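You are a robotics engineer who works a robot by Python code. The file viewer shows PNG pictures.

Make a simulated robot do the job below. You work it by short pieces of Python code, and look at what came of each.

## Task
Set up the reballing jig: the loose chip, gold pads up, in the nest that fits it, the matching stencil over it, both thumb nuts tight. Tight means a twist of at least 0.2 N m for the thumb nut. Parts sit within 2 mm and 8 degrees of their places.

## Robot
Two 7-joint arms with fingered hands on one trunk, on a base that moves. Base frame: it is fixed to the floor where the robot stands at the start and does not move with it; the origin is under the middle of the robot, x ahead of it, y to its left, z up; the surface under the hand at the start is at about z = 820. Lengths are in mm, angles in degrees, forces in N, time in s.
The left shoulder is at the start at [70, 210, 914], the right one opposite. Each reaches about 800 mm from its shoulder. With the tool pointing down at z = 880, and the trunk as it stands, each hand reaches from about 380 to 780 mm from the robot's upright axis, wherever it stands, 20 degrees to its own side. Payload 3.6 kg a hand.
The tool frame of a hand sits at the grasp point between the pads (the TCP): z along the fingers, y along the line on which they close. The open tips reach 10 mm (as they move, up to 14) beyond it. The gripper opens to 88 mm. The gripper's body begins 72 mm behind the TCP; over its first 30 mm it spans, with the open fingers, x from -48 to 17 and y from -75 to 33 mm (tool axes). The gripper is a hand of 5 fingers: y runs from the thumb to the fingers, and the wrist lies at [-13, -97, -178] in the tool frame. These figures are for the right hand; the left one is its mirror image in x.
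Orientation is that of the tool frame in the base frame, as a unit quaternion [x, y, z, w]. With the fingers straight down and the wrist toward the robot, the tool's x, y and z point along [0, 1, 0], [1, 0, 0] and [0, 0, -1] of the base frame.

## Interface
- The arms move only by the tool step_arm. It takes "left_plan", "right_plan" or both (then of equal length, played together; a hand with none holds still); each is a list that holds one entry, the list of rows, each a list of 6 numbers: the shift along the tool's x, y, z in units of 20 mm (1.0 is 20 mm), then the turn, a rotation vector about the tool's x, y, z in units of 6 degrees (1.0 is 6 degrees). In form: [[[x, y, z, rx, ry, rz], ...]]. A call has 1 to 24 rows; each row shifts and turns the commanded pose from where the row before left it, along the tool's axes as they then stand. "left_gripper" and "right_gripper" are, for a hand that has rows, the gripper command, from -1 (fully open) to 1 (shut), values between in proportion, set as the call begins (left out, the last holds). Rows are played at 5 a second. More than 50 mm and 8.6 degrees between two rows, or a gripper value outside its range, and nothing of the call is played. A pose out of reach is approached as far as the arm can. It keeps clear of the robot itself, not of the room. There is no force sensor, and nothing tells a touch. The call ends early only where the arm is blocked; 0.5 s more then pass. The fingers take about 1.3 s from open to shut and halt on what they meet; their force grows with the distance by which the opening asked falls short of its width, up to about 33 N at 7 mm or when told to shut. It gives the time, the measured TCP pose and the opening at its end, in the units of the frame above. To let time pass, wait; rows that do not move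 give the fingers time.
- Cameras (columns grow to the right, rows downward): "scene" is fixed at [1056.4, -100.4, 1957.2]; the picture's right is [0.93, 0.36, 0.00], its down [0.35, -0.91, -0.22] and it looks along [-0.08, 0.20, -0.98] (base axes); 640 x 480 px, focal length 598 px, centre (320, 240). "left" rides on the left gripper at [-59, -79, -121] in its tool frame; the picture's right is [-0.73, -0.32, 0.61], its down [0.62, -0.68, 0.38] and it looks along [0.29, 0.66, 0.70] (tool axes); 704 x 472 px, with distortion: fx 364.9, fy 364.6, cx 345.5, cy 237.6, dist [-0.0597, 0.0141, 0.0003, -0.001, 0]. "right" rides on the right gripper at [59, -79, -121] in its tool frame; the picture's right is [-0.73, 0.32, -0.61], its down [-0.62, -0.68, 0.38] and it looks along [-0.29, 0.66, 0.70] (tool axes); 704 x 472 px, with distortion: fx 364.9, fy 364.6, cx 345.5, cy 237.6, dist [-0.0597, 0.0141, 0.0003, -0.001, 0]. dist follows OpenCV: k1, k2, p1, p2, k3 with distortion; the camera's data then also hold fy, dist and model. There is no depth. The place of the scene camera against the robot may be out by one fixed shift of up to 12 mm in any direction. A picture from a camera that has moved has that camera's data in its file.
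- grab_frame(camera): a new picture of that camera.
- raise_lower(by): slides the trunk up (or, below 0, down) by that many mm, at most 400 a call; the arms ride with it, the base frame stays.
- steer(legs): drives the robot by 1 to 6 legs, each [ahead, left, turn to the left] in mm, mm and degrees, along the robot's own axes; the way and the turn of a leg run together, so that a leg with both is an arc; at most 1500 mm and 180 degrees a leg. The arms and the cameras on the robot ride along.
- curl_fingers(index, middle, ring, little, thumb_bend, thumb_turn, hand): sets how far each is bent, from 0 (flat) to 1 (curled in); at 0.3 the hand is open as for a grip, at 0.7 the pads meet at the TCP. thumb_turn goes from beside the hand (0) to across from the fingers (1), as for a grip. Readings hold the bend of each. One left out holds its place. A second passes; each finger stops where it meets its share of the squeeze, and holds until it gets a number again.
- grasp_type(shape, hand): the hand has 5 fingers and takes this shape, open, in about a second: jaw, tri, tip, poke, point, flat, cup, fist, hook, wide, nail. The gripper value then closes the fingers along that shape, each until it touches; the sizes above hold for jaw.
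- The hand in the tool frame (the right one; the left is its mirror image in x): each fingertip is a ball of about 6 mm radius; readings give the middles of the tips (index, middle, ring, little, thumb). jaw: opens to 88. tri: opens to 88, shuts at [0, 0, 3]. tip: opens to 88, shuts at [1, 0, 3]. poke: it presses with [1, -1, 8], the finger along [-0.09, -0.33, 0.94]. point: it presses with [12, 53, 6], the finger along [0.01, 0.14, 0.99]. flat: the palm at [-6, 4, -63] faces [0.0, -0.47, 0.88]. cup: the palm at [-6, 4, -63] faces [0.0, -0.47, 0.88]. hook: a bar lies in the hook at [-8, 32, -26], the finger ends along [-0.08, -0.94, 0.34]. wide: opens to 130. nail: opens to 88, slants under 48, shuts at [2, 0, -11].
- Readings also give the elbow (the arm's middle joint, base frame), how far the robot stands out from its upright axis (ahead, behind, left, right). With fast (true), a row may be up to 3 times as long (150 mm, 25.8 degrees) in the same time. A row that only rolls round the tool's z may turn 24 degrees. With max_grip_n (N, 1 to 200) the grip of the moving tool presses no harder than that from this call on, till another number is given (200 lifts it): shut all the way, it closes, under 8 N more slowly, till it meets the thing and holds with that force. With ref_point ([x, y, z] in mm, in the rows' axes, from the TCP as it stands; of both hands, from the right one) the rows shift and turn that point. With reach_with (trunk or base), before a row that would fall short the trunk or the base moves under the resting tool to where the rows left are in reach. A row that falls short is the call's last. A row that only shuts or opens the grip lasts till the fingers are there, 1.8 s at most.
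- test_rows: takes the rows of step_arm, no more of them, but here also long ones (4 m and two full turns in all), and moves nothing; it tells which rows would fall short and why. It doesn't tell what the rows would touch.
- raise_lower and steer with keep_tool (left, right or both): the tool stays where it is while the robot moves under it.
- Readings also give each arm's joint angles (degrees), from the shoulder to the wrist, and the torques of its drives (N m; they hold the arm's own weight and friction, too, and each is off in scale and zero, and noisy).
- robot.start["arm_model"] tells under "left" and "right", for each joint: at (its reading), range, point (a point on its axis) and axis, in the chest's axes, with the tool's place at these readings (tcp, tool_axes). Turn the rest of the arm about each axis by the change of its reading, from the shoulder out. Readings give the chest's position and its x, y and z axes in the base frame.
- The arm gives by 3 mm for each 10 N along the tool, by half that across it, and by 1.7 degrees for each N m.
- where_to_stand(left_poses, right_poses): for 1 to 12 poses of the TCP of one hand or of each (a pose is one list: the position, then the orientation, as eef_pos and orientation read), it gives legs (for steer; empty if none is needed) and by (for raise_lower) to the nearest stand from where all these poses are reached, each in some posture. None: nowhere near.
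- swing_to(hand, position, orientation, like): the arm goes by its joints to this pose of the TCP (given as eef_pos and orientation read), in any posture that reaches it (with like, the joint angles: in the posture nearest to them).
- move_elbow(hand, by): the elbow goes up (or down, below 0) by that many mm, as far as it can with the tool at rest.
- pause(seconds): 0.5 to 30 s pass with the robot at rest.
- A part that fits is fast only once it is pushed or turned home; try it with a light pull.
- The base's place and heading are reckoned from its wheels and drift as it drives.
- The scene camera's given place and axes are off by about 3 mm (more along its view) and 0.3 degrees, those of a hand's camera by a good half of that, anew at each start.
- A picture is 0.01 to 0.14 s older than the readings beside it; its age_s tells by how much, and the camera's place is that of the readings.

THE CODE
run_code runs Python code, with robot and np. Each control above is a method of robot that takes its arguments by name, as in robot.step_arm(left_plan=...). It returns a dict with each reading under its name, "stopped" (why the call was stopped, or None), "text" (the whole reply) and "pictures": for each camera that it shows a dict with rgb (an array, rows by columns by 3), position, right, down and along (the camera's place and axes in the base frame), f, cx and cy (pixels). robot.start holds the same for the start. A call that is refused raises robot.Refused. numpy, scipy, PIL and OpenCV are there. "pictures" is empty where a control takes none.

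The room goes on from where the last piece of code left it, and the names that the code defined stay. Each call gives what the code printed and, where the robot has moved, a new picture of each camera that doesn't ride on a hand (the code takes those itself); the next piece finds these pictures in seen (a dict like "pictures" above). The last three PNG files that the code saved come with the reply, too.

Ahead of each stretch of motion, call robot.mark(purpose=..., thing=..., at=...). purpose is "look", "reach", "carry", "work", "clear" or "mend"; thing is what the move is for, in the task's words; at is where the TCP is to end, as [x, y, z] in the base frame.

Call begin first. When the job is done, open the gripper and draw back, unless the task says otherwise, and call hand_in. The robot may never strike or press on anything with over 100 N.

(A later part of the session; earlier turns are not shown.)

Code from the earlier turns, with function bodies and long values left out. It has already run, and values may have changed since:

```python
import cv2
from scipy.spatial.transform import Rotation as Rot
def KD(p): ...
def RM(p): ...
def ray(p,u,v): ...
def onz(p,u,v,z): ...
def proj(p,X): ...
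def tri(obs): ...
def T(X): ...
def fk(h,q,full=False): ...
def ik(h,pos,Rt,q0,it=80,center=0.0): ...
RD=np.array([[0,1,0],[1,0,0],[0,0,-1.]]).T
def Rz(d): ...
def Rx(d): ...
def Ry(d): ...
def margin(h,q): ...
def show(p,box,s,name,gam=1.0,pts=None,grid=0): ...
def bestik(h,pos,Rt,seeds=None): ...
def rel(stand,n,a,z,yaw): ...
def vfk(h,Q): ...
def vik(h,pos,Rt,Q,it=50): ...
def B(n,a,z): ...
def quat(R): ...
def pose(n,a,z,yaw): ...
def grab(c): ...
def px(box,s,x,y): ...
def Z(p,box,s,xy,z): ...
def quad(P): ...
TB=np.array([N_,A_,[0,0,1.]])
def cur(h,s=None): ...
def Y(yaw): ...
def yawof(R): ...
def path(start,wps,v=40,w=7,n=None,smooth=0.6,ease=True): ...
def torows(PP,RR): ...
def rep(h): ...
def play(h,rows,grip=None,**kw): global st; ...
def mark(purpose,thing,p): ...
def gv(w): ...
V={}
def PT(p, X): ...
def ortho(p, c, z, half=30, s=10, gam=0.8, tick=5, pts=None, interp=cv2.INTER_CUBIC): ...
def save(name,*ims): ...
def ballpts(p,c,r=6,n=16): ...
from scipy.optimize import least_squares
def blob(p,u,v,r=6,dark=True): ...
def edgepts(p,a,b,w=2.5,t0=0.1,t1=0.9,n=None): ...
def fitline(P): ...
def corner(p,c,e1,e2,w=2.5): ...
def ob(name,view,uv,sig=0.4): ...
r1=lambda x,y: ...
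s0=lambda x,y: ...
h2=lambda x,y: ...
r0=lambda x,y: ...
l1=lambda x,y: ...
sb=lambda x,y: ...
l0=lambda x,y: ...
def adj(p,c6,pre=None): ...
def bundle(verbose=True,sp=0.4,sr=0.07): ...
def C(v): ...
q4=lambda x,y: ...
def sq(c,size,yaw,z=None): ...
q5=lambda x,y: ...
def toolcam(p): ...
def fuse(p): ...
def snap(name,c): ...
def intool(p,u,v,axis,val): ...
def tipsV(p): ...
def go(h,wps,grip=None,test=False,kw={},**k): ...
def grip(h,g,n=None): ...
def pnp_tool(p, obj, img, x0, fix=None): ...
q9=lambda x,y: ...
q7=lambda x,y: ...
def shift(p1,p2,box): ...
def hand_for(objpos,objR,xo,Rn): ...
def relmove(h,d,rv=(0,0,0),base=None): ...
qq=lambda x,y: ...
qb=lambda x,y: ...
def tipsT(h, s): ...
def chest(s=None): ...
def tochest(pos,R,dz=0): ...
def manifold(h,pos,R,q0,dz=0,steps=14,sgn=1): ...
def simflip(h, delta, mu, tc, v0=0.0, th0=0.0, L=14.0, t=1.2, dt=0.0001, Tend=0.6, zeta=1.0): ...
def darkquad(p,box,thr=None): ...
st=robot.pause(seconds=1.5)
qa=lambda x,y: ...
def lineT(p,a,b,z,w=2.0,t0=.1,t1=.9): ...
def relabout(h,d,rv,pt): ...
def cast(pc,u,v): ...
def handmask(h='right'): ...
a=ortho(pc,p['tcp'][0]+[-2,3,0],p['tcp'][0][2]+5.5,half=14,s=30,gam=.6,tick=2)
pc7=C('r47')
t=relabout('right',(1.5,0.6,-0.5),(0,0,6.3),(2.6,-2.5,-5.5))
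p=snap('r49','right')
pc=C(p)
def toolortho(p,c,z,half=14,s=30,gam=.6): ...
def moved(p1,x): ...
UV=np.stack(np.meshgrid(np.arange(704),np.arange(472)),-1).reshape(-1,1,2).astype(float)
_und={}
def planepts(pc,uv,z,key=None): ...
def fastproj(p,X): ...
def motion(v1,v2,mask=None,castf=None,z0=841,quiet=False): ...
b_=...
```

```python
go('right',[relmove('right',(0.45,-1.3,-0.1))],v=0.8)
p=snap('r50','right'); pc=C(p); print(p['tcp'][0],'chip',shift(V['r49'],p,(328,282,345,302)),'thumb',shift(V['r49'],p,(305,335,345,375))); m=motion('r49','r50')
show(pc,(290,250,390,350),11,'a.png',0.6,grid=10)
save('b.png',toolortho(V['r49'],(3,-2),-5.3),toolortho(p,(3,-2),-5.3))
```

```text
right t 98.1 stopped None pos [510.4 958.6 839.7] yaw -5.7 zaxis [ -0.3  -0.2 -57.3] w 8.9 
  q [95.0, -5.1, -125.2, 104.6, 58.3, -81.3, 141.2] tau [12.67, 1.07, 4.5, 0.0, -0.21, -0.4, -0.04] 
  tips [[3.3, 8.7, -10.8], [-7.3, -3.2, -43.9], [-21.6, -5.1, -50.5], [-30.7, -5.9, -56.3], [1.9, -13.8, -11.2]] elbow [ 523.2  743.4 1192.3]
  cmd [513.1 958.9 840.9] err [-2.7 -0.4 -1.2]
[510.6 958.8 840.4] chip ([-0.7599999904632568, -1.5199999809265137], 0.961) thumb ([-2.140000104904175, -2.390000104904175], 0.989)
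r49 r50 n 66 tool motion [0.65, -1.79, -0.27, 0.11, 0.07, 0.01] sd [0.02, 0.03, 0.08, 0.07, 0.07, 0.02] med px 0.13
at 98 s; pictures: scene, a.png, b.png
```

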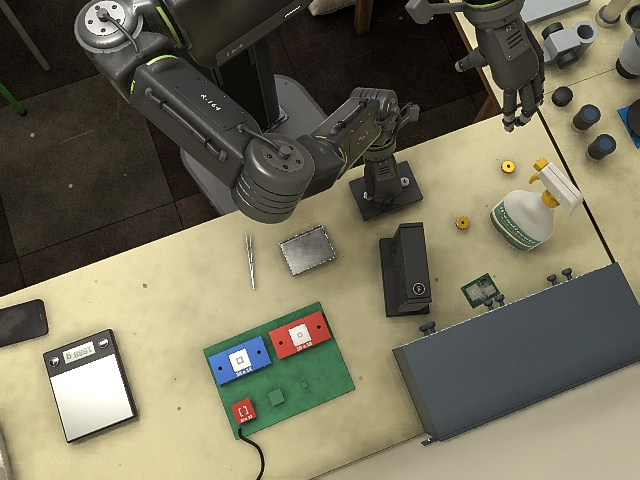

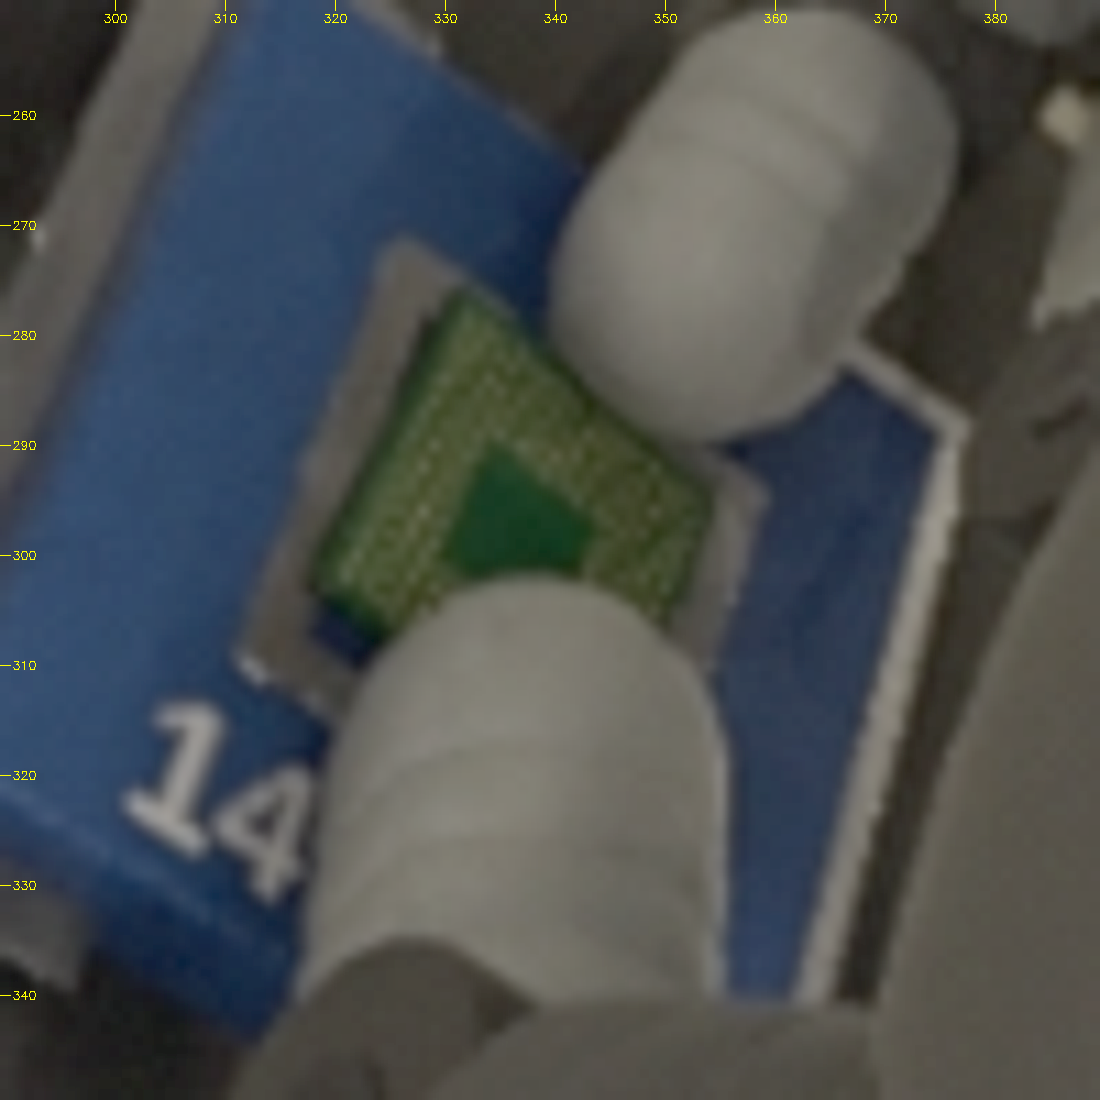

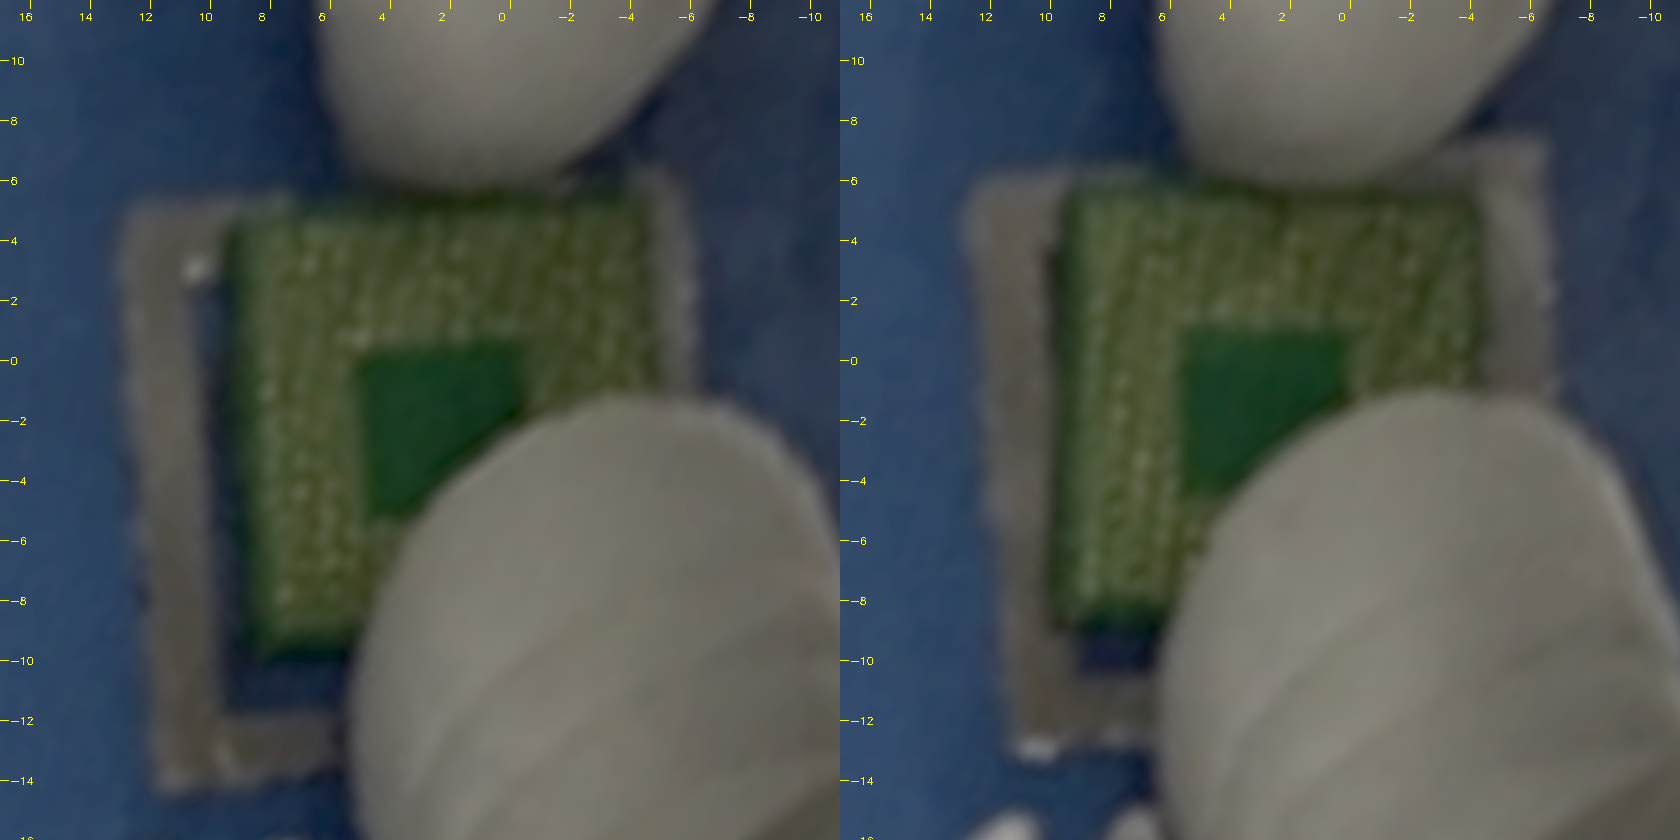

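```python
t=relabout('right',(-0.8,-0.35,-0.1),(0,0,-5.2),(2.85,-1.8,-5.5))
go('right',[t],v=1.0,w=2.5)
p=snap('r51','right'); pc=C(p); print(p['tcp'][0],'chip',shift(V['r50'],p,(328,282,345,302)),'thumb',shift(V['r50'],p,(305,335,345,375))); m=motion('r48','r51');m=motion('r47','r51')
show(pc,(290,250,390,350),11,'a.png',0.6,grid=10)
save('b.png',toolortho(V['r50'],(3,-2),-5.3),toolortho(p,(3,-2),-5.3))
```

```text
right t 99.4 stopped None pos [512.3 957.4 841.1] yaw -0.9 zaxis [ -0.3  -0.1 -57.3] w 9.0 
  q [93.3, -3.0, -124.7, 106.1, 53.5, -81.0, 137.5] tau [11.9, 1.15, 3.44, 0.66, 0.02, -0.42, -0.09] 
  tips [[3.3, 8.7, -10.8], [-7.3, -3.2, -43.9], [-21.6, -5.1, -50.5], [-30.7, -5.9, -56.3], [3.0, -13.5, -10.7]] elbow [ 527.4  737.4 1185.9]
  cmd [512.9 958.3 841. ] err [-0.6 -0.9  0.1]
[511.3 957.7 840.5] chip ([-0.49000000953674316, -1.2300000190734863], 0.953) thumb ([-1.559999942779541, -1.7200000286102295], 0.985)
r48 r51 n 87 tool motion [1.81, -0.55, 0.51, -0.05, -0.0, 0.99] sd [0.02, 0.02, 0.06, 0.06, 0.06, 0.02] med px 0.17
r47 r51 n 75 tool motion [1.36, -0.86, 2.93, 0.11, 0.21, 0.95] sd [0.03, 0.03, 0.07, 0.07, 0.07, 0.02] med px 0.18
at 100 s; pictures: scene, a.png, b.png
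```

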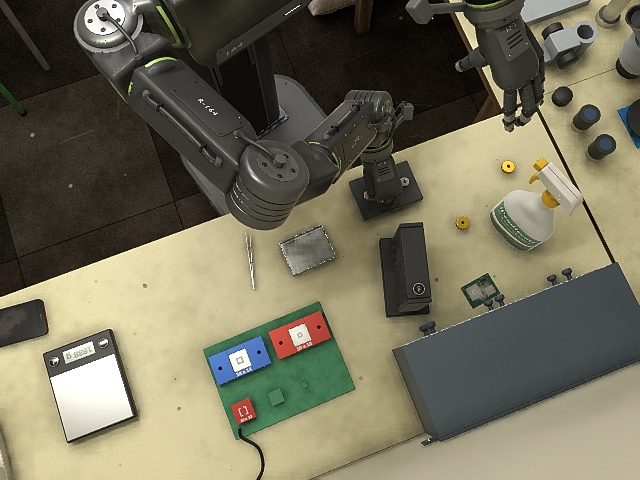

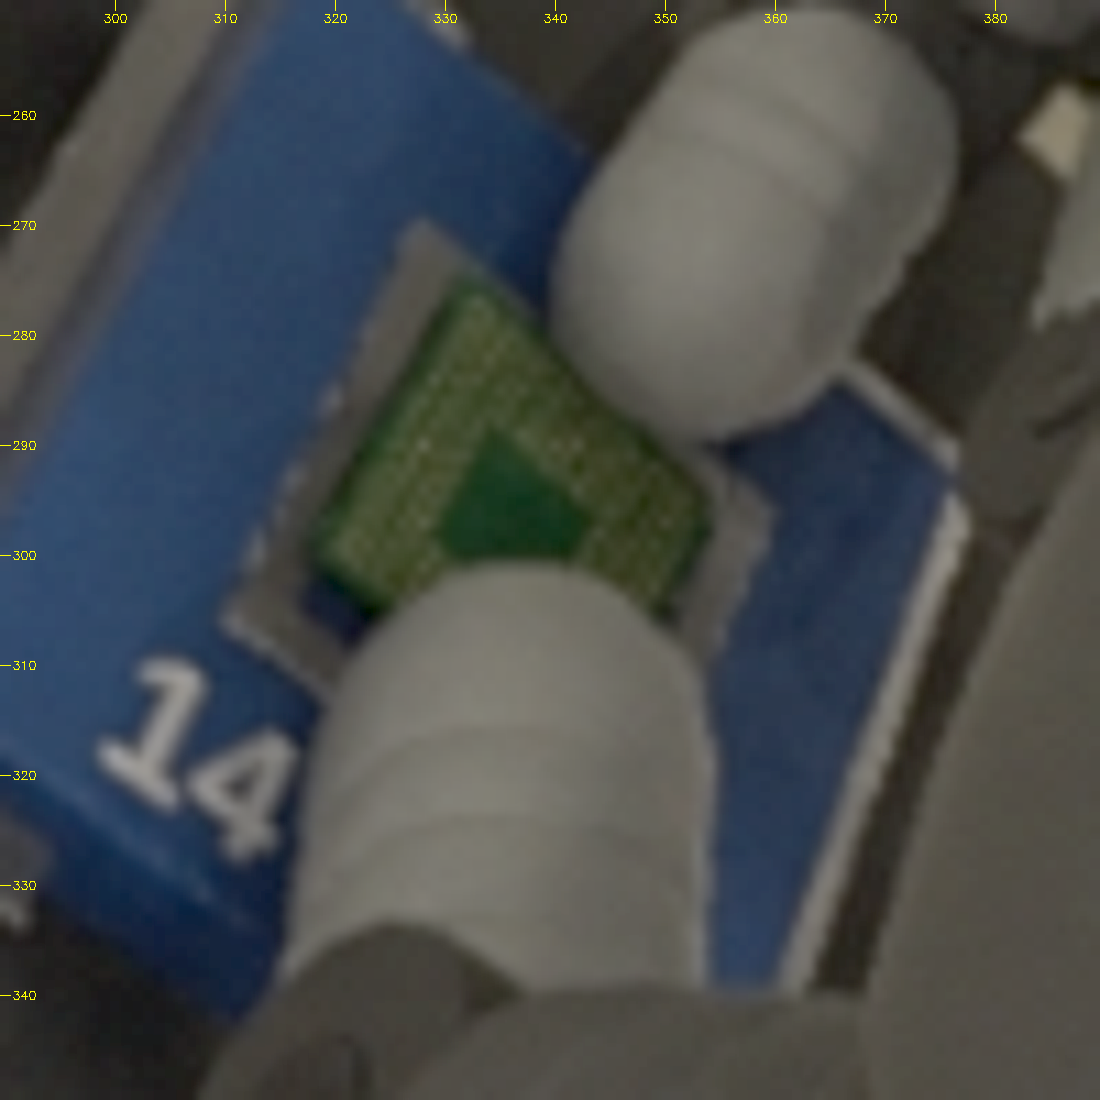

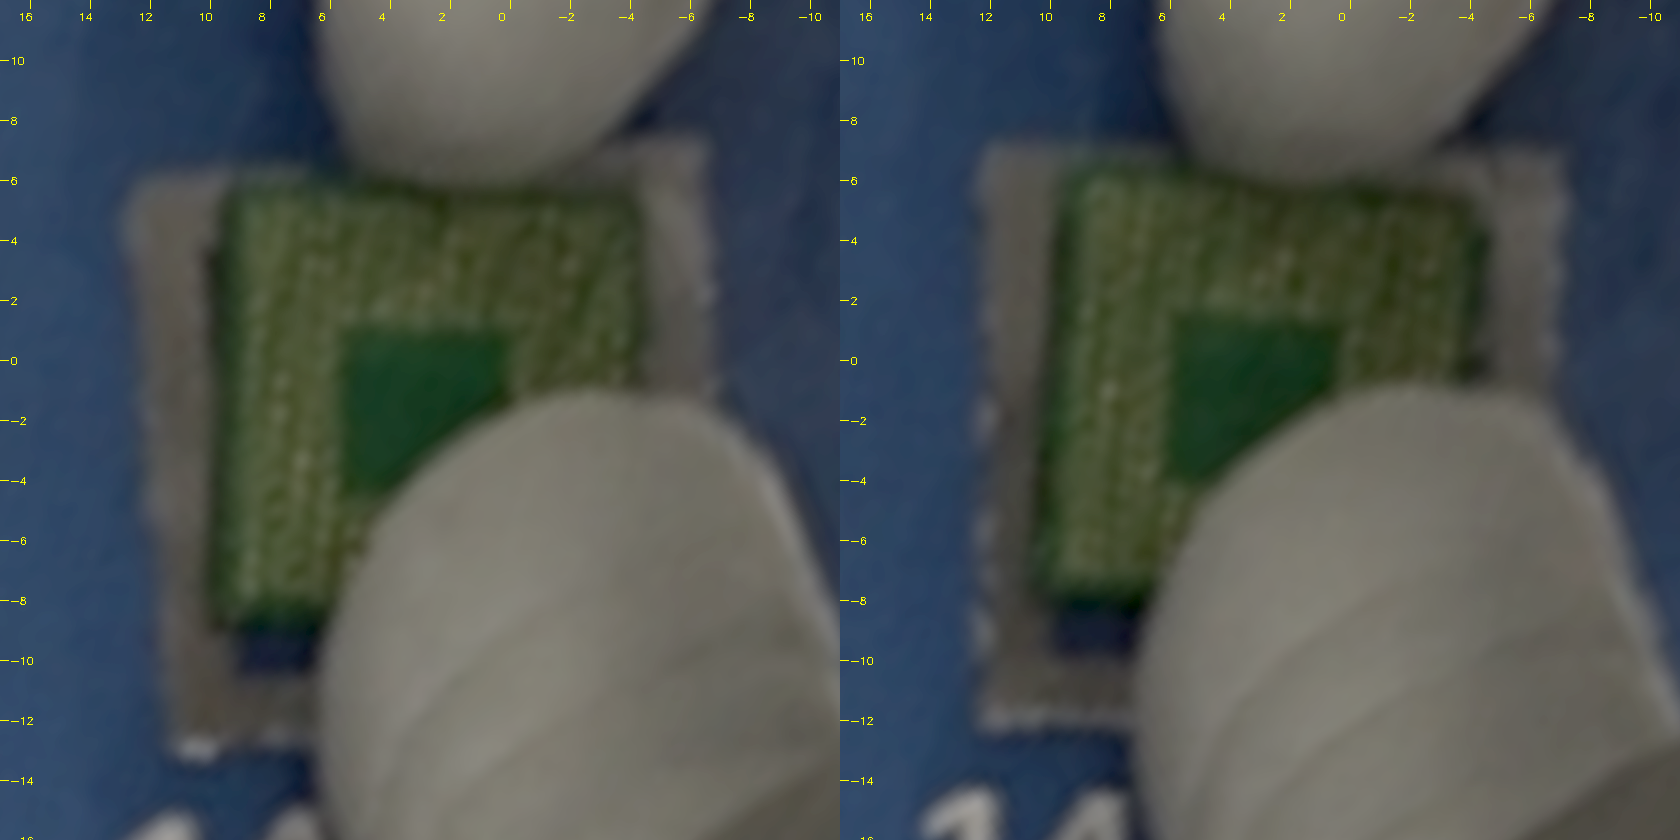

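```python
go('right',[(*relmove('right',(0,0,-1.2)),1.5),(*relmove('right',(-0.5,-0.7,-1.4)),1.0)],smooth=0.1)
p=snap('r52','right'); pc=C(p); print(p['tcp'][0],'chip',shift(V['r51'],p,(328,282,345,302)),'thumb',shift(V['r51'],p,(305,335,345,375))); m=motion('r51','r52')
show(pc,(290,250,390,350),11,'a.png',0.6,grid=10)
save('b.png',toolortho(p,(3,-2),-5.8),toolortho(p,(3,-2),-3.4))
```

```text
right t 100.8 stopped None pos [510.2 957.  841.2] yaw -0.9 zaxis [ -0.2  -0.3 -57.3] w 8.9 
  q [93.4, -2.9, -124.7, 106.4, 53.5, -81.2, 137.7] tau [11.54, 0.62, 3.87, 0.59, 0.11, -0.56, -0.05] 
  tips [[3.3, 9.3, -9.3], [-7.3, -3.2, -43.9], [-21.6, -5.1, -50.5], [-30.7, -5.9, -56.3], [3.0, -13.5, -10.7]] elbow [ 529.1  735.5 1186.1]
  cmd [512.2 957.8 842.4] err [-2.  -0.8 -1.2]
[509.5 957.1 841.3] chip ([-0.20999999344348907, -0.5899999737739563], 0.959) thumb ([-0.7599999904632568, -0.25999999046325684], 0.992)
r51 r52 n 89 tool motion [-0.51, -0.63, -0.65, -0.01, 0.01, 0.04] sd [0.02, 0.02, 0.05, 0.05, 0.05, 0.02] med px 0.11
at 101 s; pictures: scene, a.png, b.png
```

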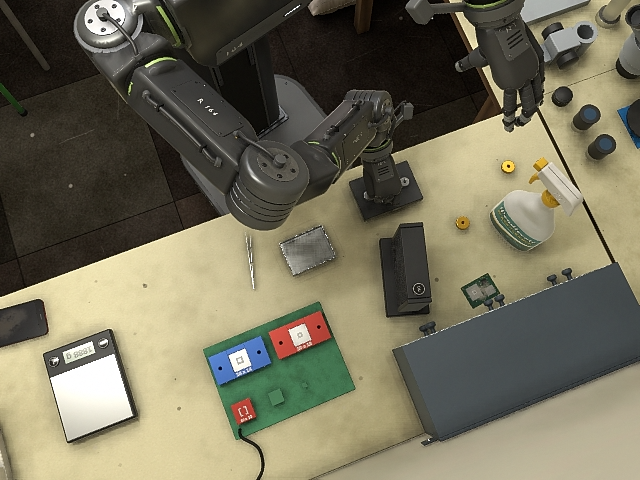

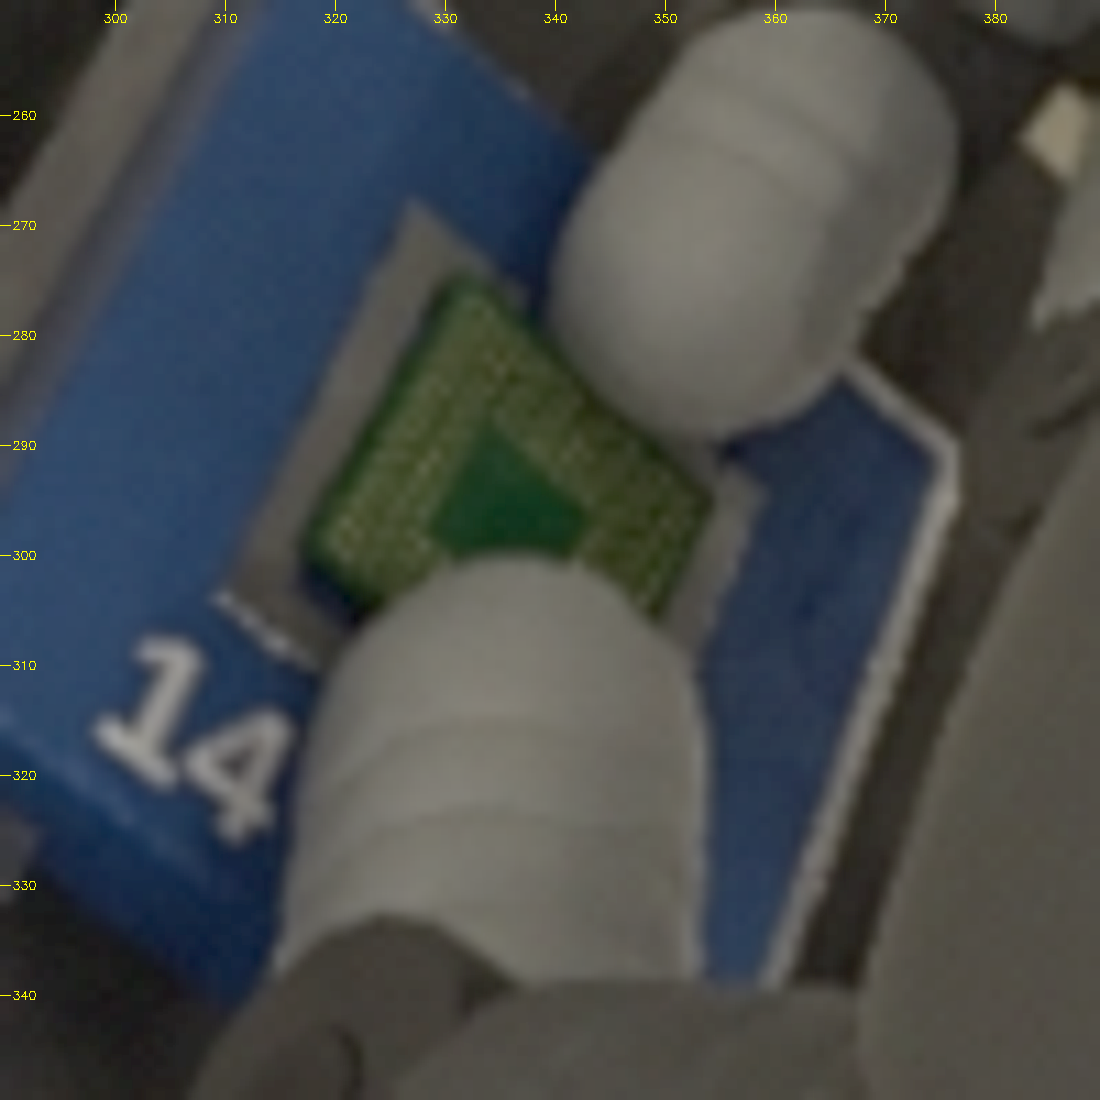

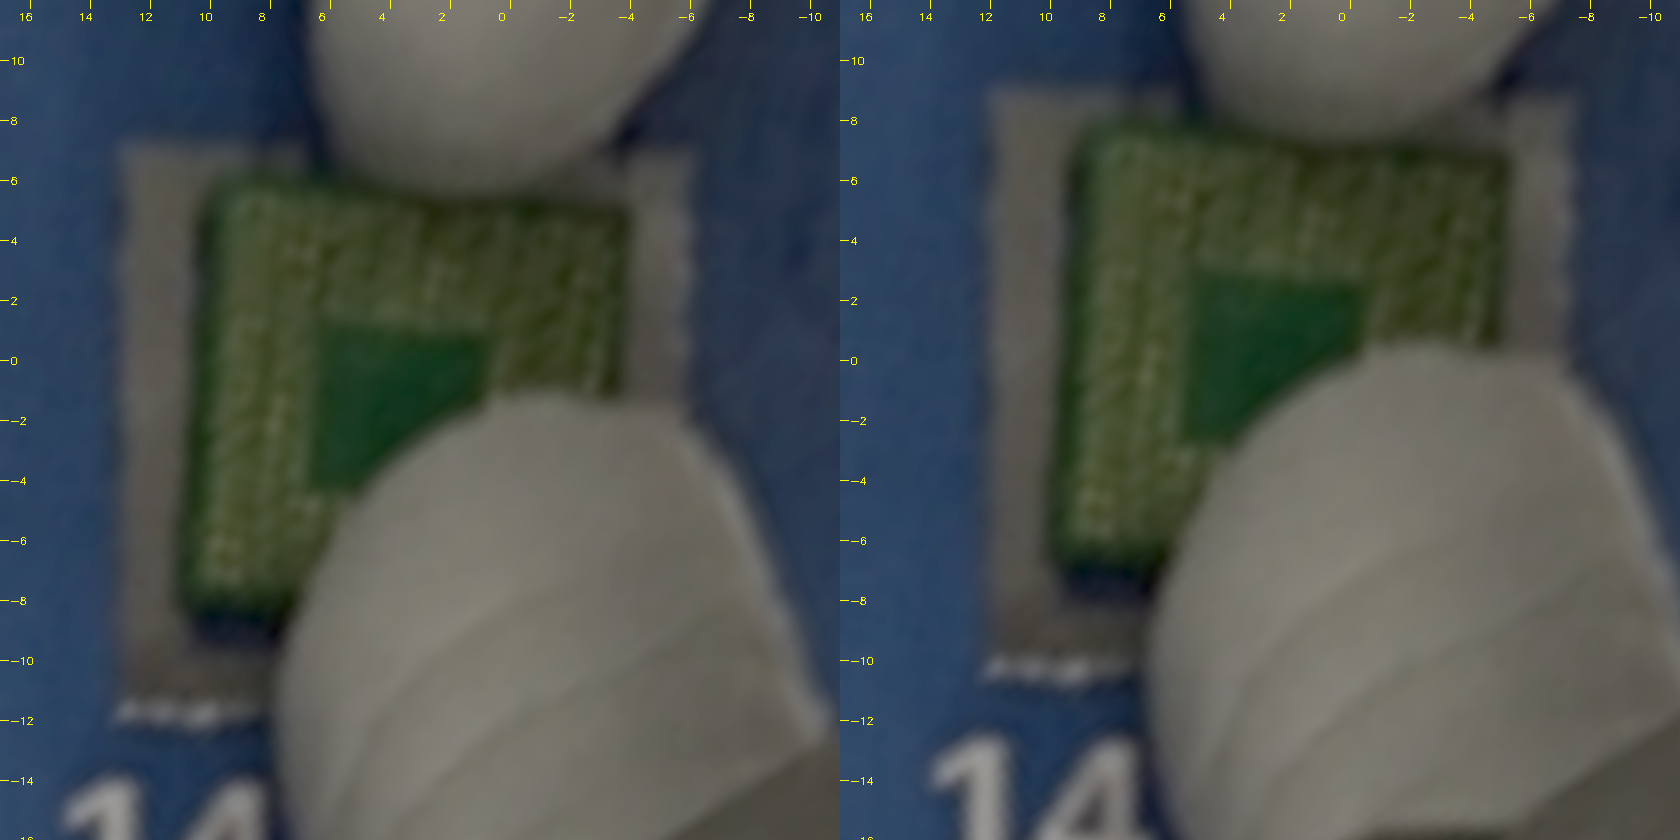

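```python
go('right',[relmove('right',(0,0,-1.4))],v=1.5)
p=snap('r53','right'); pc=C(p); print(p['tcp'][0],'chip',shift(V['r52'],p,(328,282,345,302)),'thumb',shift(V['r52'],p,(305,335,345,375))); m=motion('r52','r53')
show(pc,(290,250,390,350),11,'a.png',0.6,grid=10)
save('b.png',toolortho(p,(3,-2),-5.8),toolortho(p,(3,-2),-3.4))
```

```text
right t 101.5 stopped None pos [509.5 955.9 841.7] yaw -0.7 zaxis [ -0.1  -0.3 -57.3] w 8.8 
  q [93.6, -2.8, -124.5, 106.7, 53.6, -81.3, 137.6] tau [12.65, 0.78, 4.54, -0.4, -0.29, -0.3, -0.01] 
  tips [[3.5, 8.8, -11.0], [-7.3, -3.2, -43.9], [-21.6, -5.1, -50.5], [-30.7, -5.9, -56.3], [1.2, -13.8, -10.6]] elbow [ 526.8  733.8 1189.3]
  cmd [512.2 957.8 843.8] err [-2.8 -1.9 -2.1]
[509.5 955.8 842.1] chip ([0.9599999785423279, 2.430000066757202], 0.935) thumb ([4.070000171661377, 3.549999952316284], 0.986)
r52 r53 n 88 tool motion [-0.97, -0.47, -1.56, -0.03, -0.1, -0.01] sd [0.02, 0.02, 0.05, 0.05, 0.05, 0.02] med px 0.10
at 102 s; pictures: scene, a.png, b.png
```

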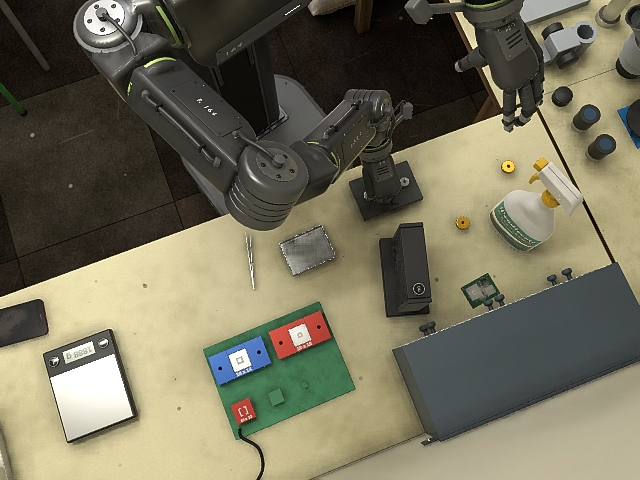

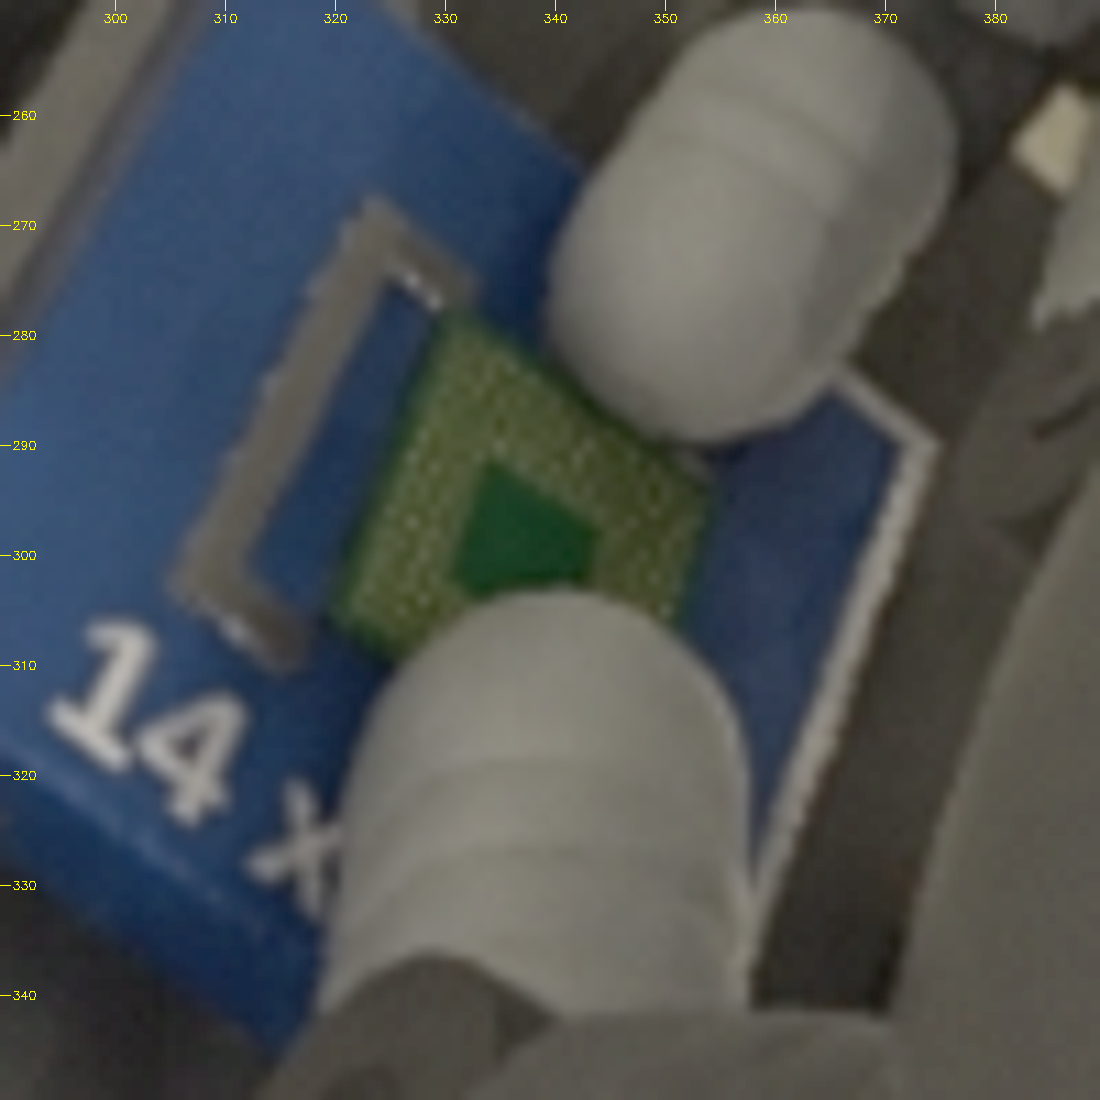

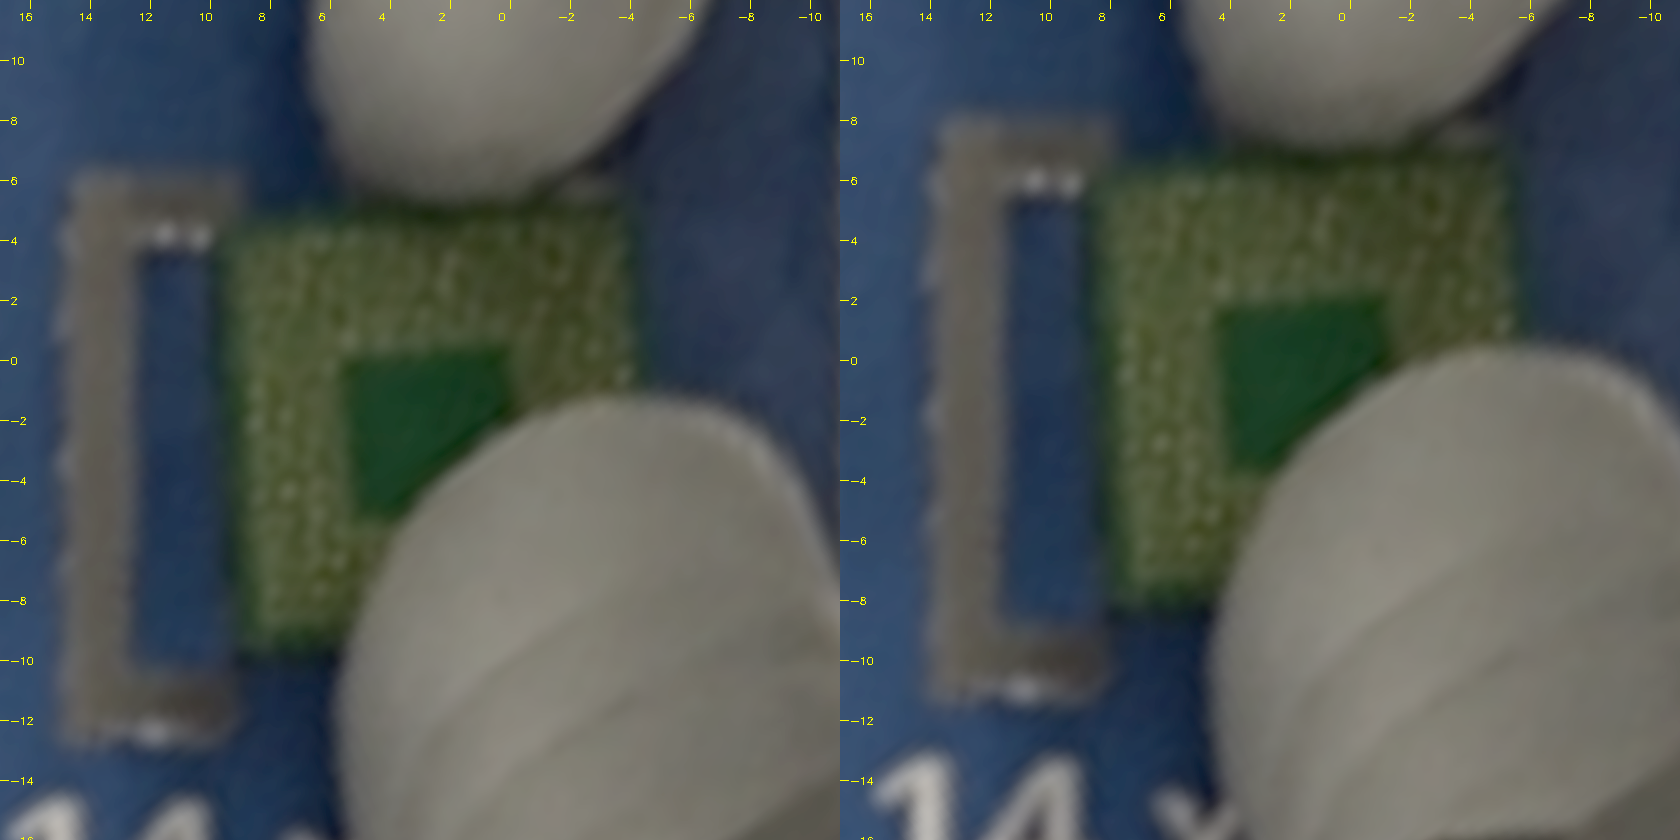

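```python
t=relabout('right',(1.35,0.6,-0.3),(0,0,4.6),(2.55,-2.4,-5.5))
go('right',[t],v=1.0,w=2.5)
p=snap('r54','right'); pc=C(p); print(p['tcp'][0],'chip',shift(V['r53'],p,(328,282,345,302)),'thumb',shift(V['r53'],p,(305,335,345,375))); m=motion('r53','r54');m=motion('r50','r54')
show(pc,(290,250,390,350),11,'a.png',0.6,grid=10)
save('b.png',toolortho(p,(3,-2),-5.8),toolortho(p,(3,-2),-3.4))
```

```text
right t 102.5 stopped None pos [511.7 958.5 843.5] yaw -5.1 zaxis [ -0.3  -0.  -57.3] w 8.8 
  q [94.0, -4.6, -125.4, 104.7, 56.7, -81.4, 140.9] tau [11.89, 0.34, 4.6, -0.08, -0.24, -0.38, 0.01] 
  tips [[3.5, 8.8, -11.0], [-7.3, -3.2, -43.9], [-21.6, -5.1, -50.5], [-30.7, -5.9, -56.3], [1.2, -13.8, -10.6]] elbow [ 522.2  741.9 1191.3]
  cmd [512.6 959.  844.1] err [-1.  -0.5 -0.6]
[511.7 958.2 843.5] chip ([0.09000000357627869, 0.12999999523162842], 0.993) thumb ([0.03999999910593033, 0.6399999856948853], 0.986)
r53 r54 n 80 tool motion [1.24, 2.09, 0.9, -0.44, 0.16, 3.97] sd [0.04, 0.05, 0.08, 0.08, 0.08, 0.03] med px 0.47
r50 r54 n 71 tool motion [-0.66, 0.62, -1.85, -0.2, 0.03, -0.8] sd [0.02, 0.03, 0.07, 0.07, 0.06, 0.02] med px 0.15
at 103 s; pictures: scene, a.png, b.png
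```

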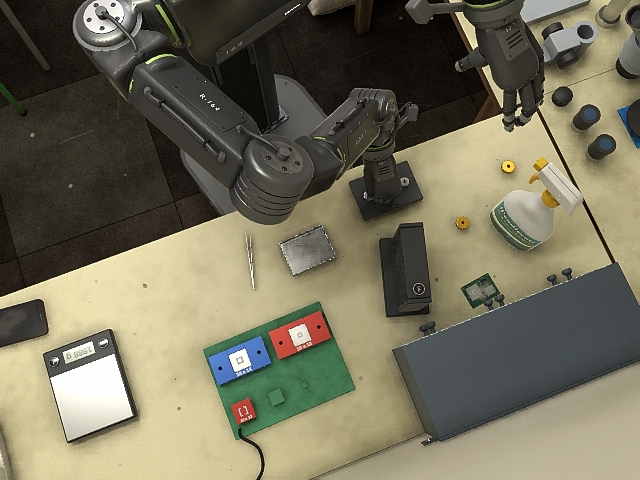

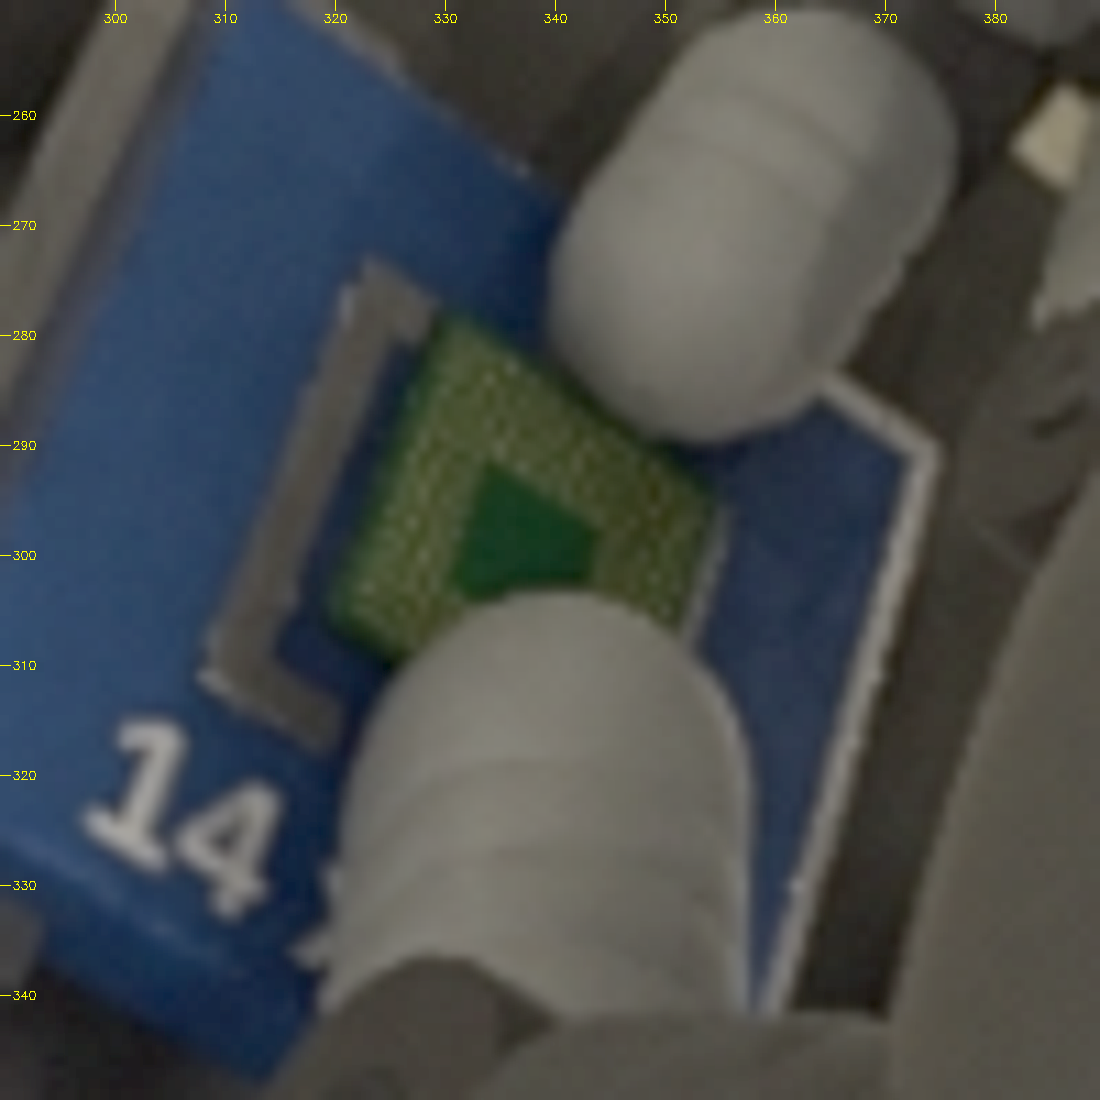

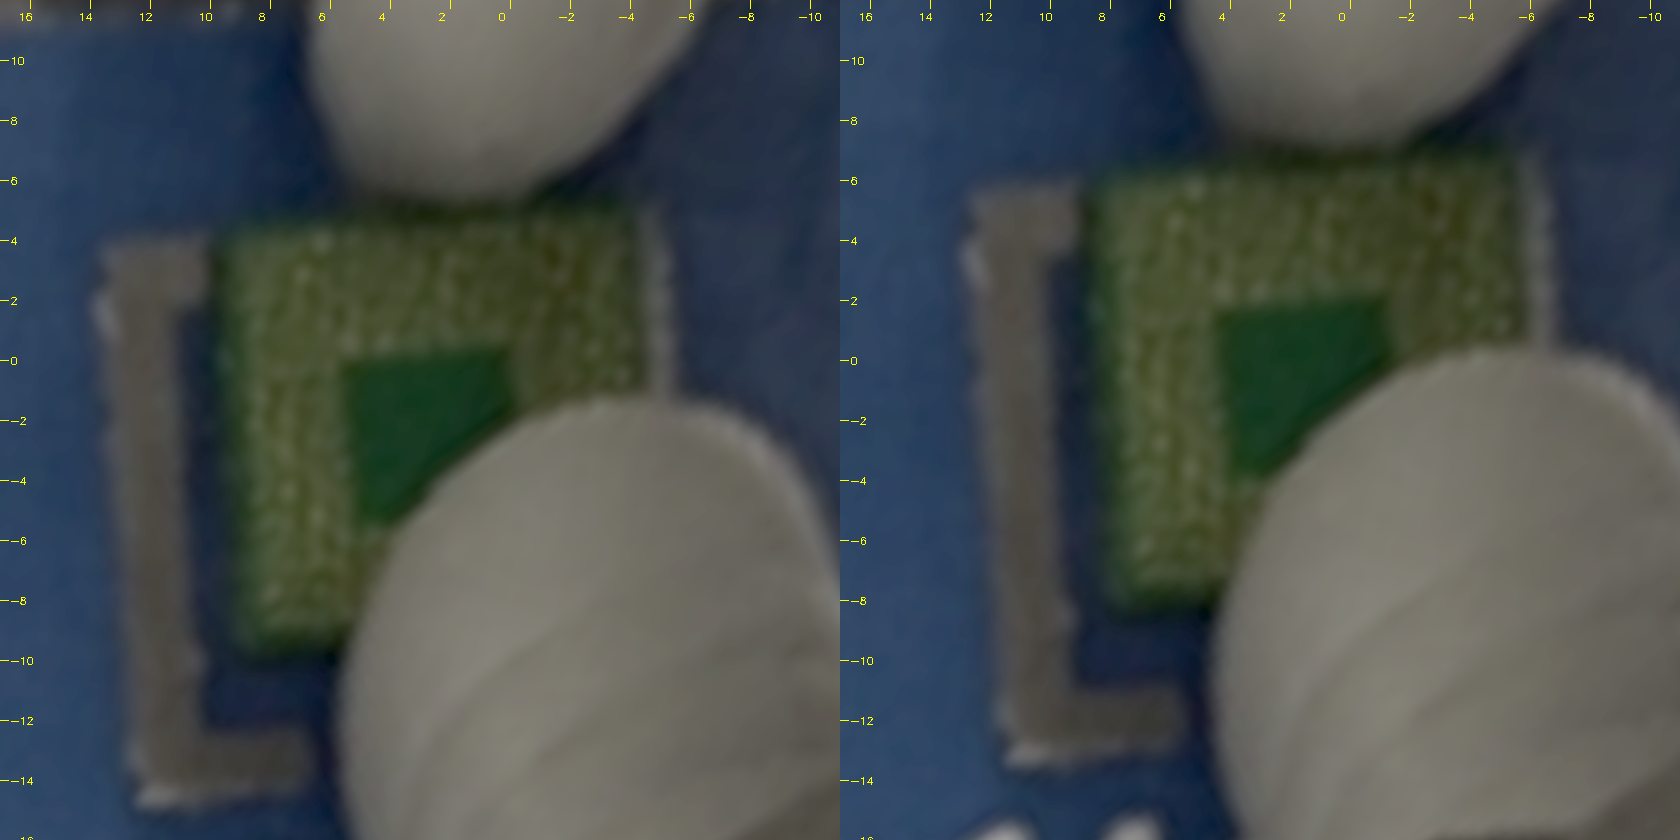

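```python
go('right',[relmove('right',(-0.15,-0.35,1.2))],v=1.0)
p=snap('r55','right'); pc=C(p); print(p['tcp'][0],'chip',shift(V['r54'],p,(328,282,345,302)),'thumb',shift(V['r54'],p,(305,335,345,375))); m=motion('r54','r55');m=motion('r50','r55')
show(pc,(290,250,390,350),11,'a.png',0.6,grid=10)
save('b.png',toolortho(p,(3,-2),-5.8),toolortho(p,(3,-2),-4.0))
```

```text
right t 103.4 stopped None pos [511.1 958.2 841.8] yaw -5.1 zaxis [ -0.3  -0.  -57.3] w 8.8 
  q [93.9, -4.8, -125.3, 104.7, 56.6, -81.6, 141.2] tau [12.84, 1.27, 4.72, -0.01, -0.2, -0.32, -0.04] 
  tips [[3.5, 8.8, -11.0], [-7.3, -3.2, -43.9], [-21.6, -5.1, -50.5], [-30.7, -5.9, -56.3], [1.2, -13.8, -10.6]] elbow [ 523.1  743.9 1194.9]
  cmd [512.3 958.9 842.9] err [-1.1 -0.7 -1.1]
[510.6 958.5 841.8] chip ([0.009999999776482582, 0.07999999821186066], 0.998) thumb ([0.14000000059604645, -0.03999999910593033], 0.988)
r54 r55 n 77 tool motion [0.17, -1.39, 0.28, 0.1, 0.14, 0.22] sd [0.02, 0.03, 0.06, 0.06, 0.05, 0.02] med px 0.14
r50 r55 n 71 tool motion [-0.53, -0.78, -1.47, -0.09, 0.17, -0.56] sd [0.02, 0.03, 0.07, 0.07, 0.07, 0.02] med px 0.17
at 103 s; pictures: scene, a.png, b.png
```

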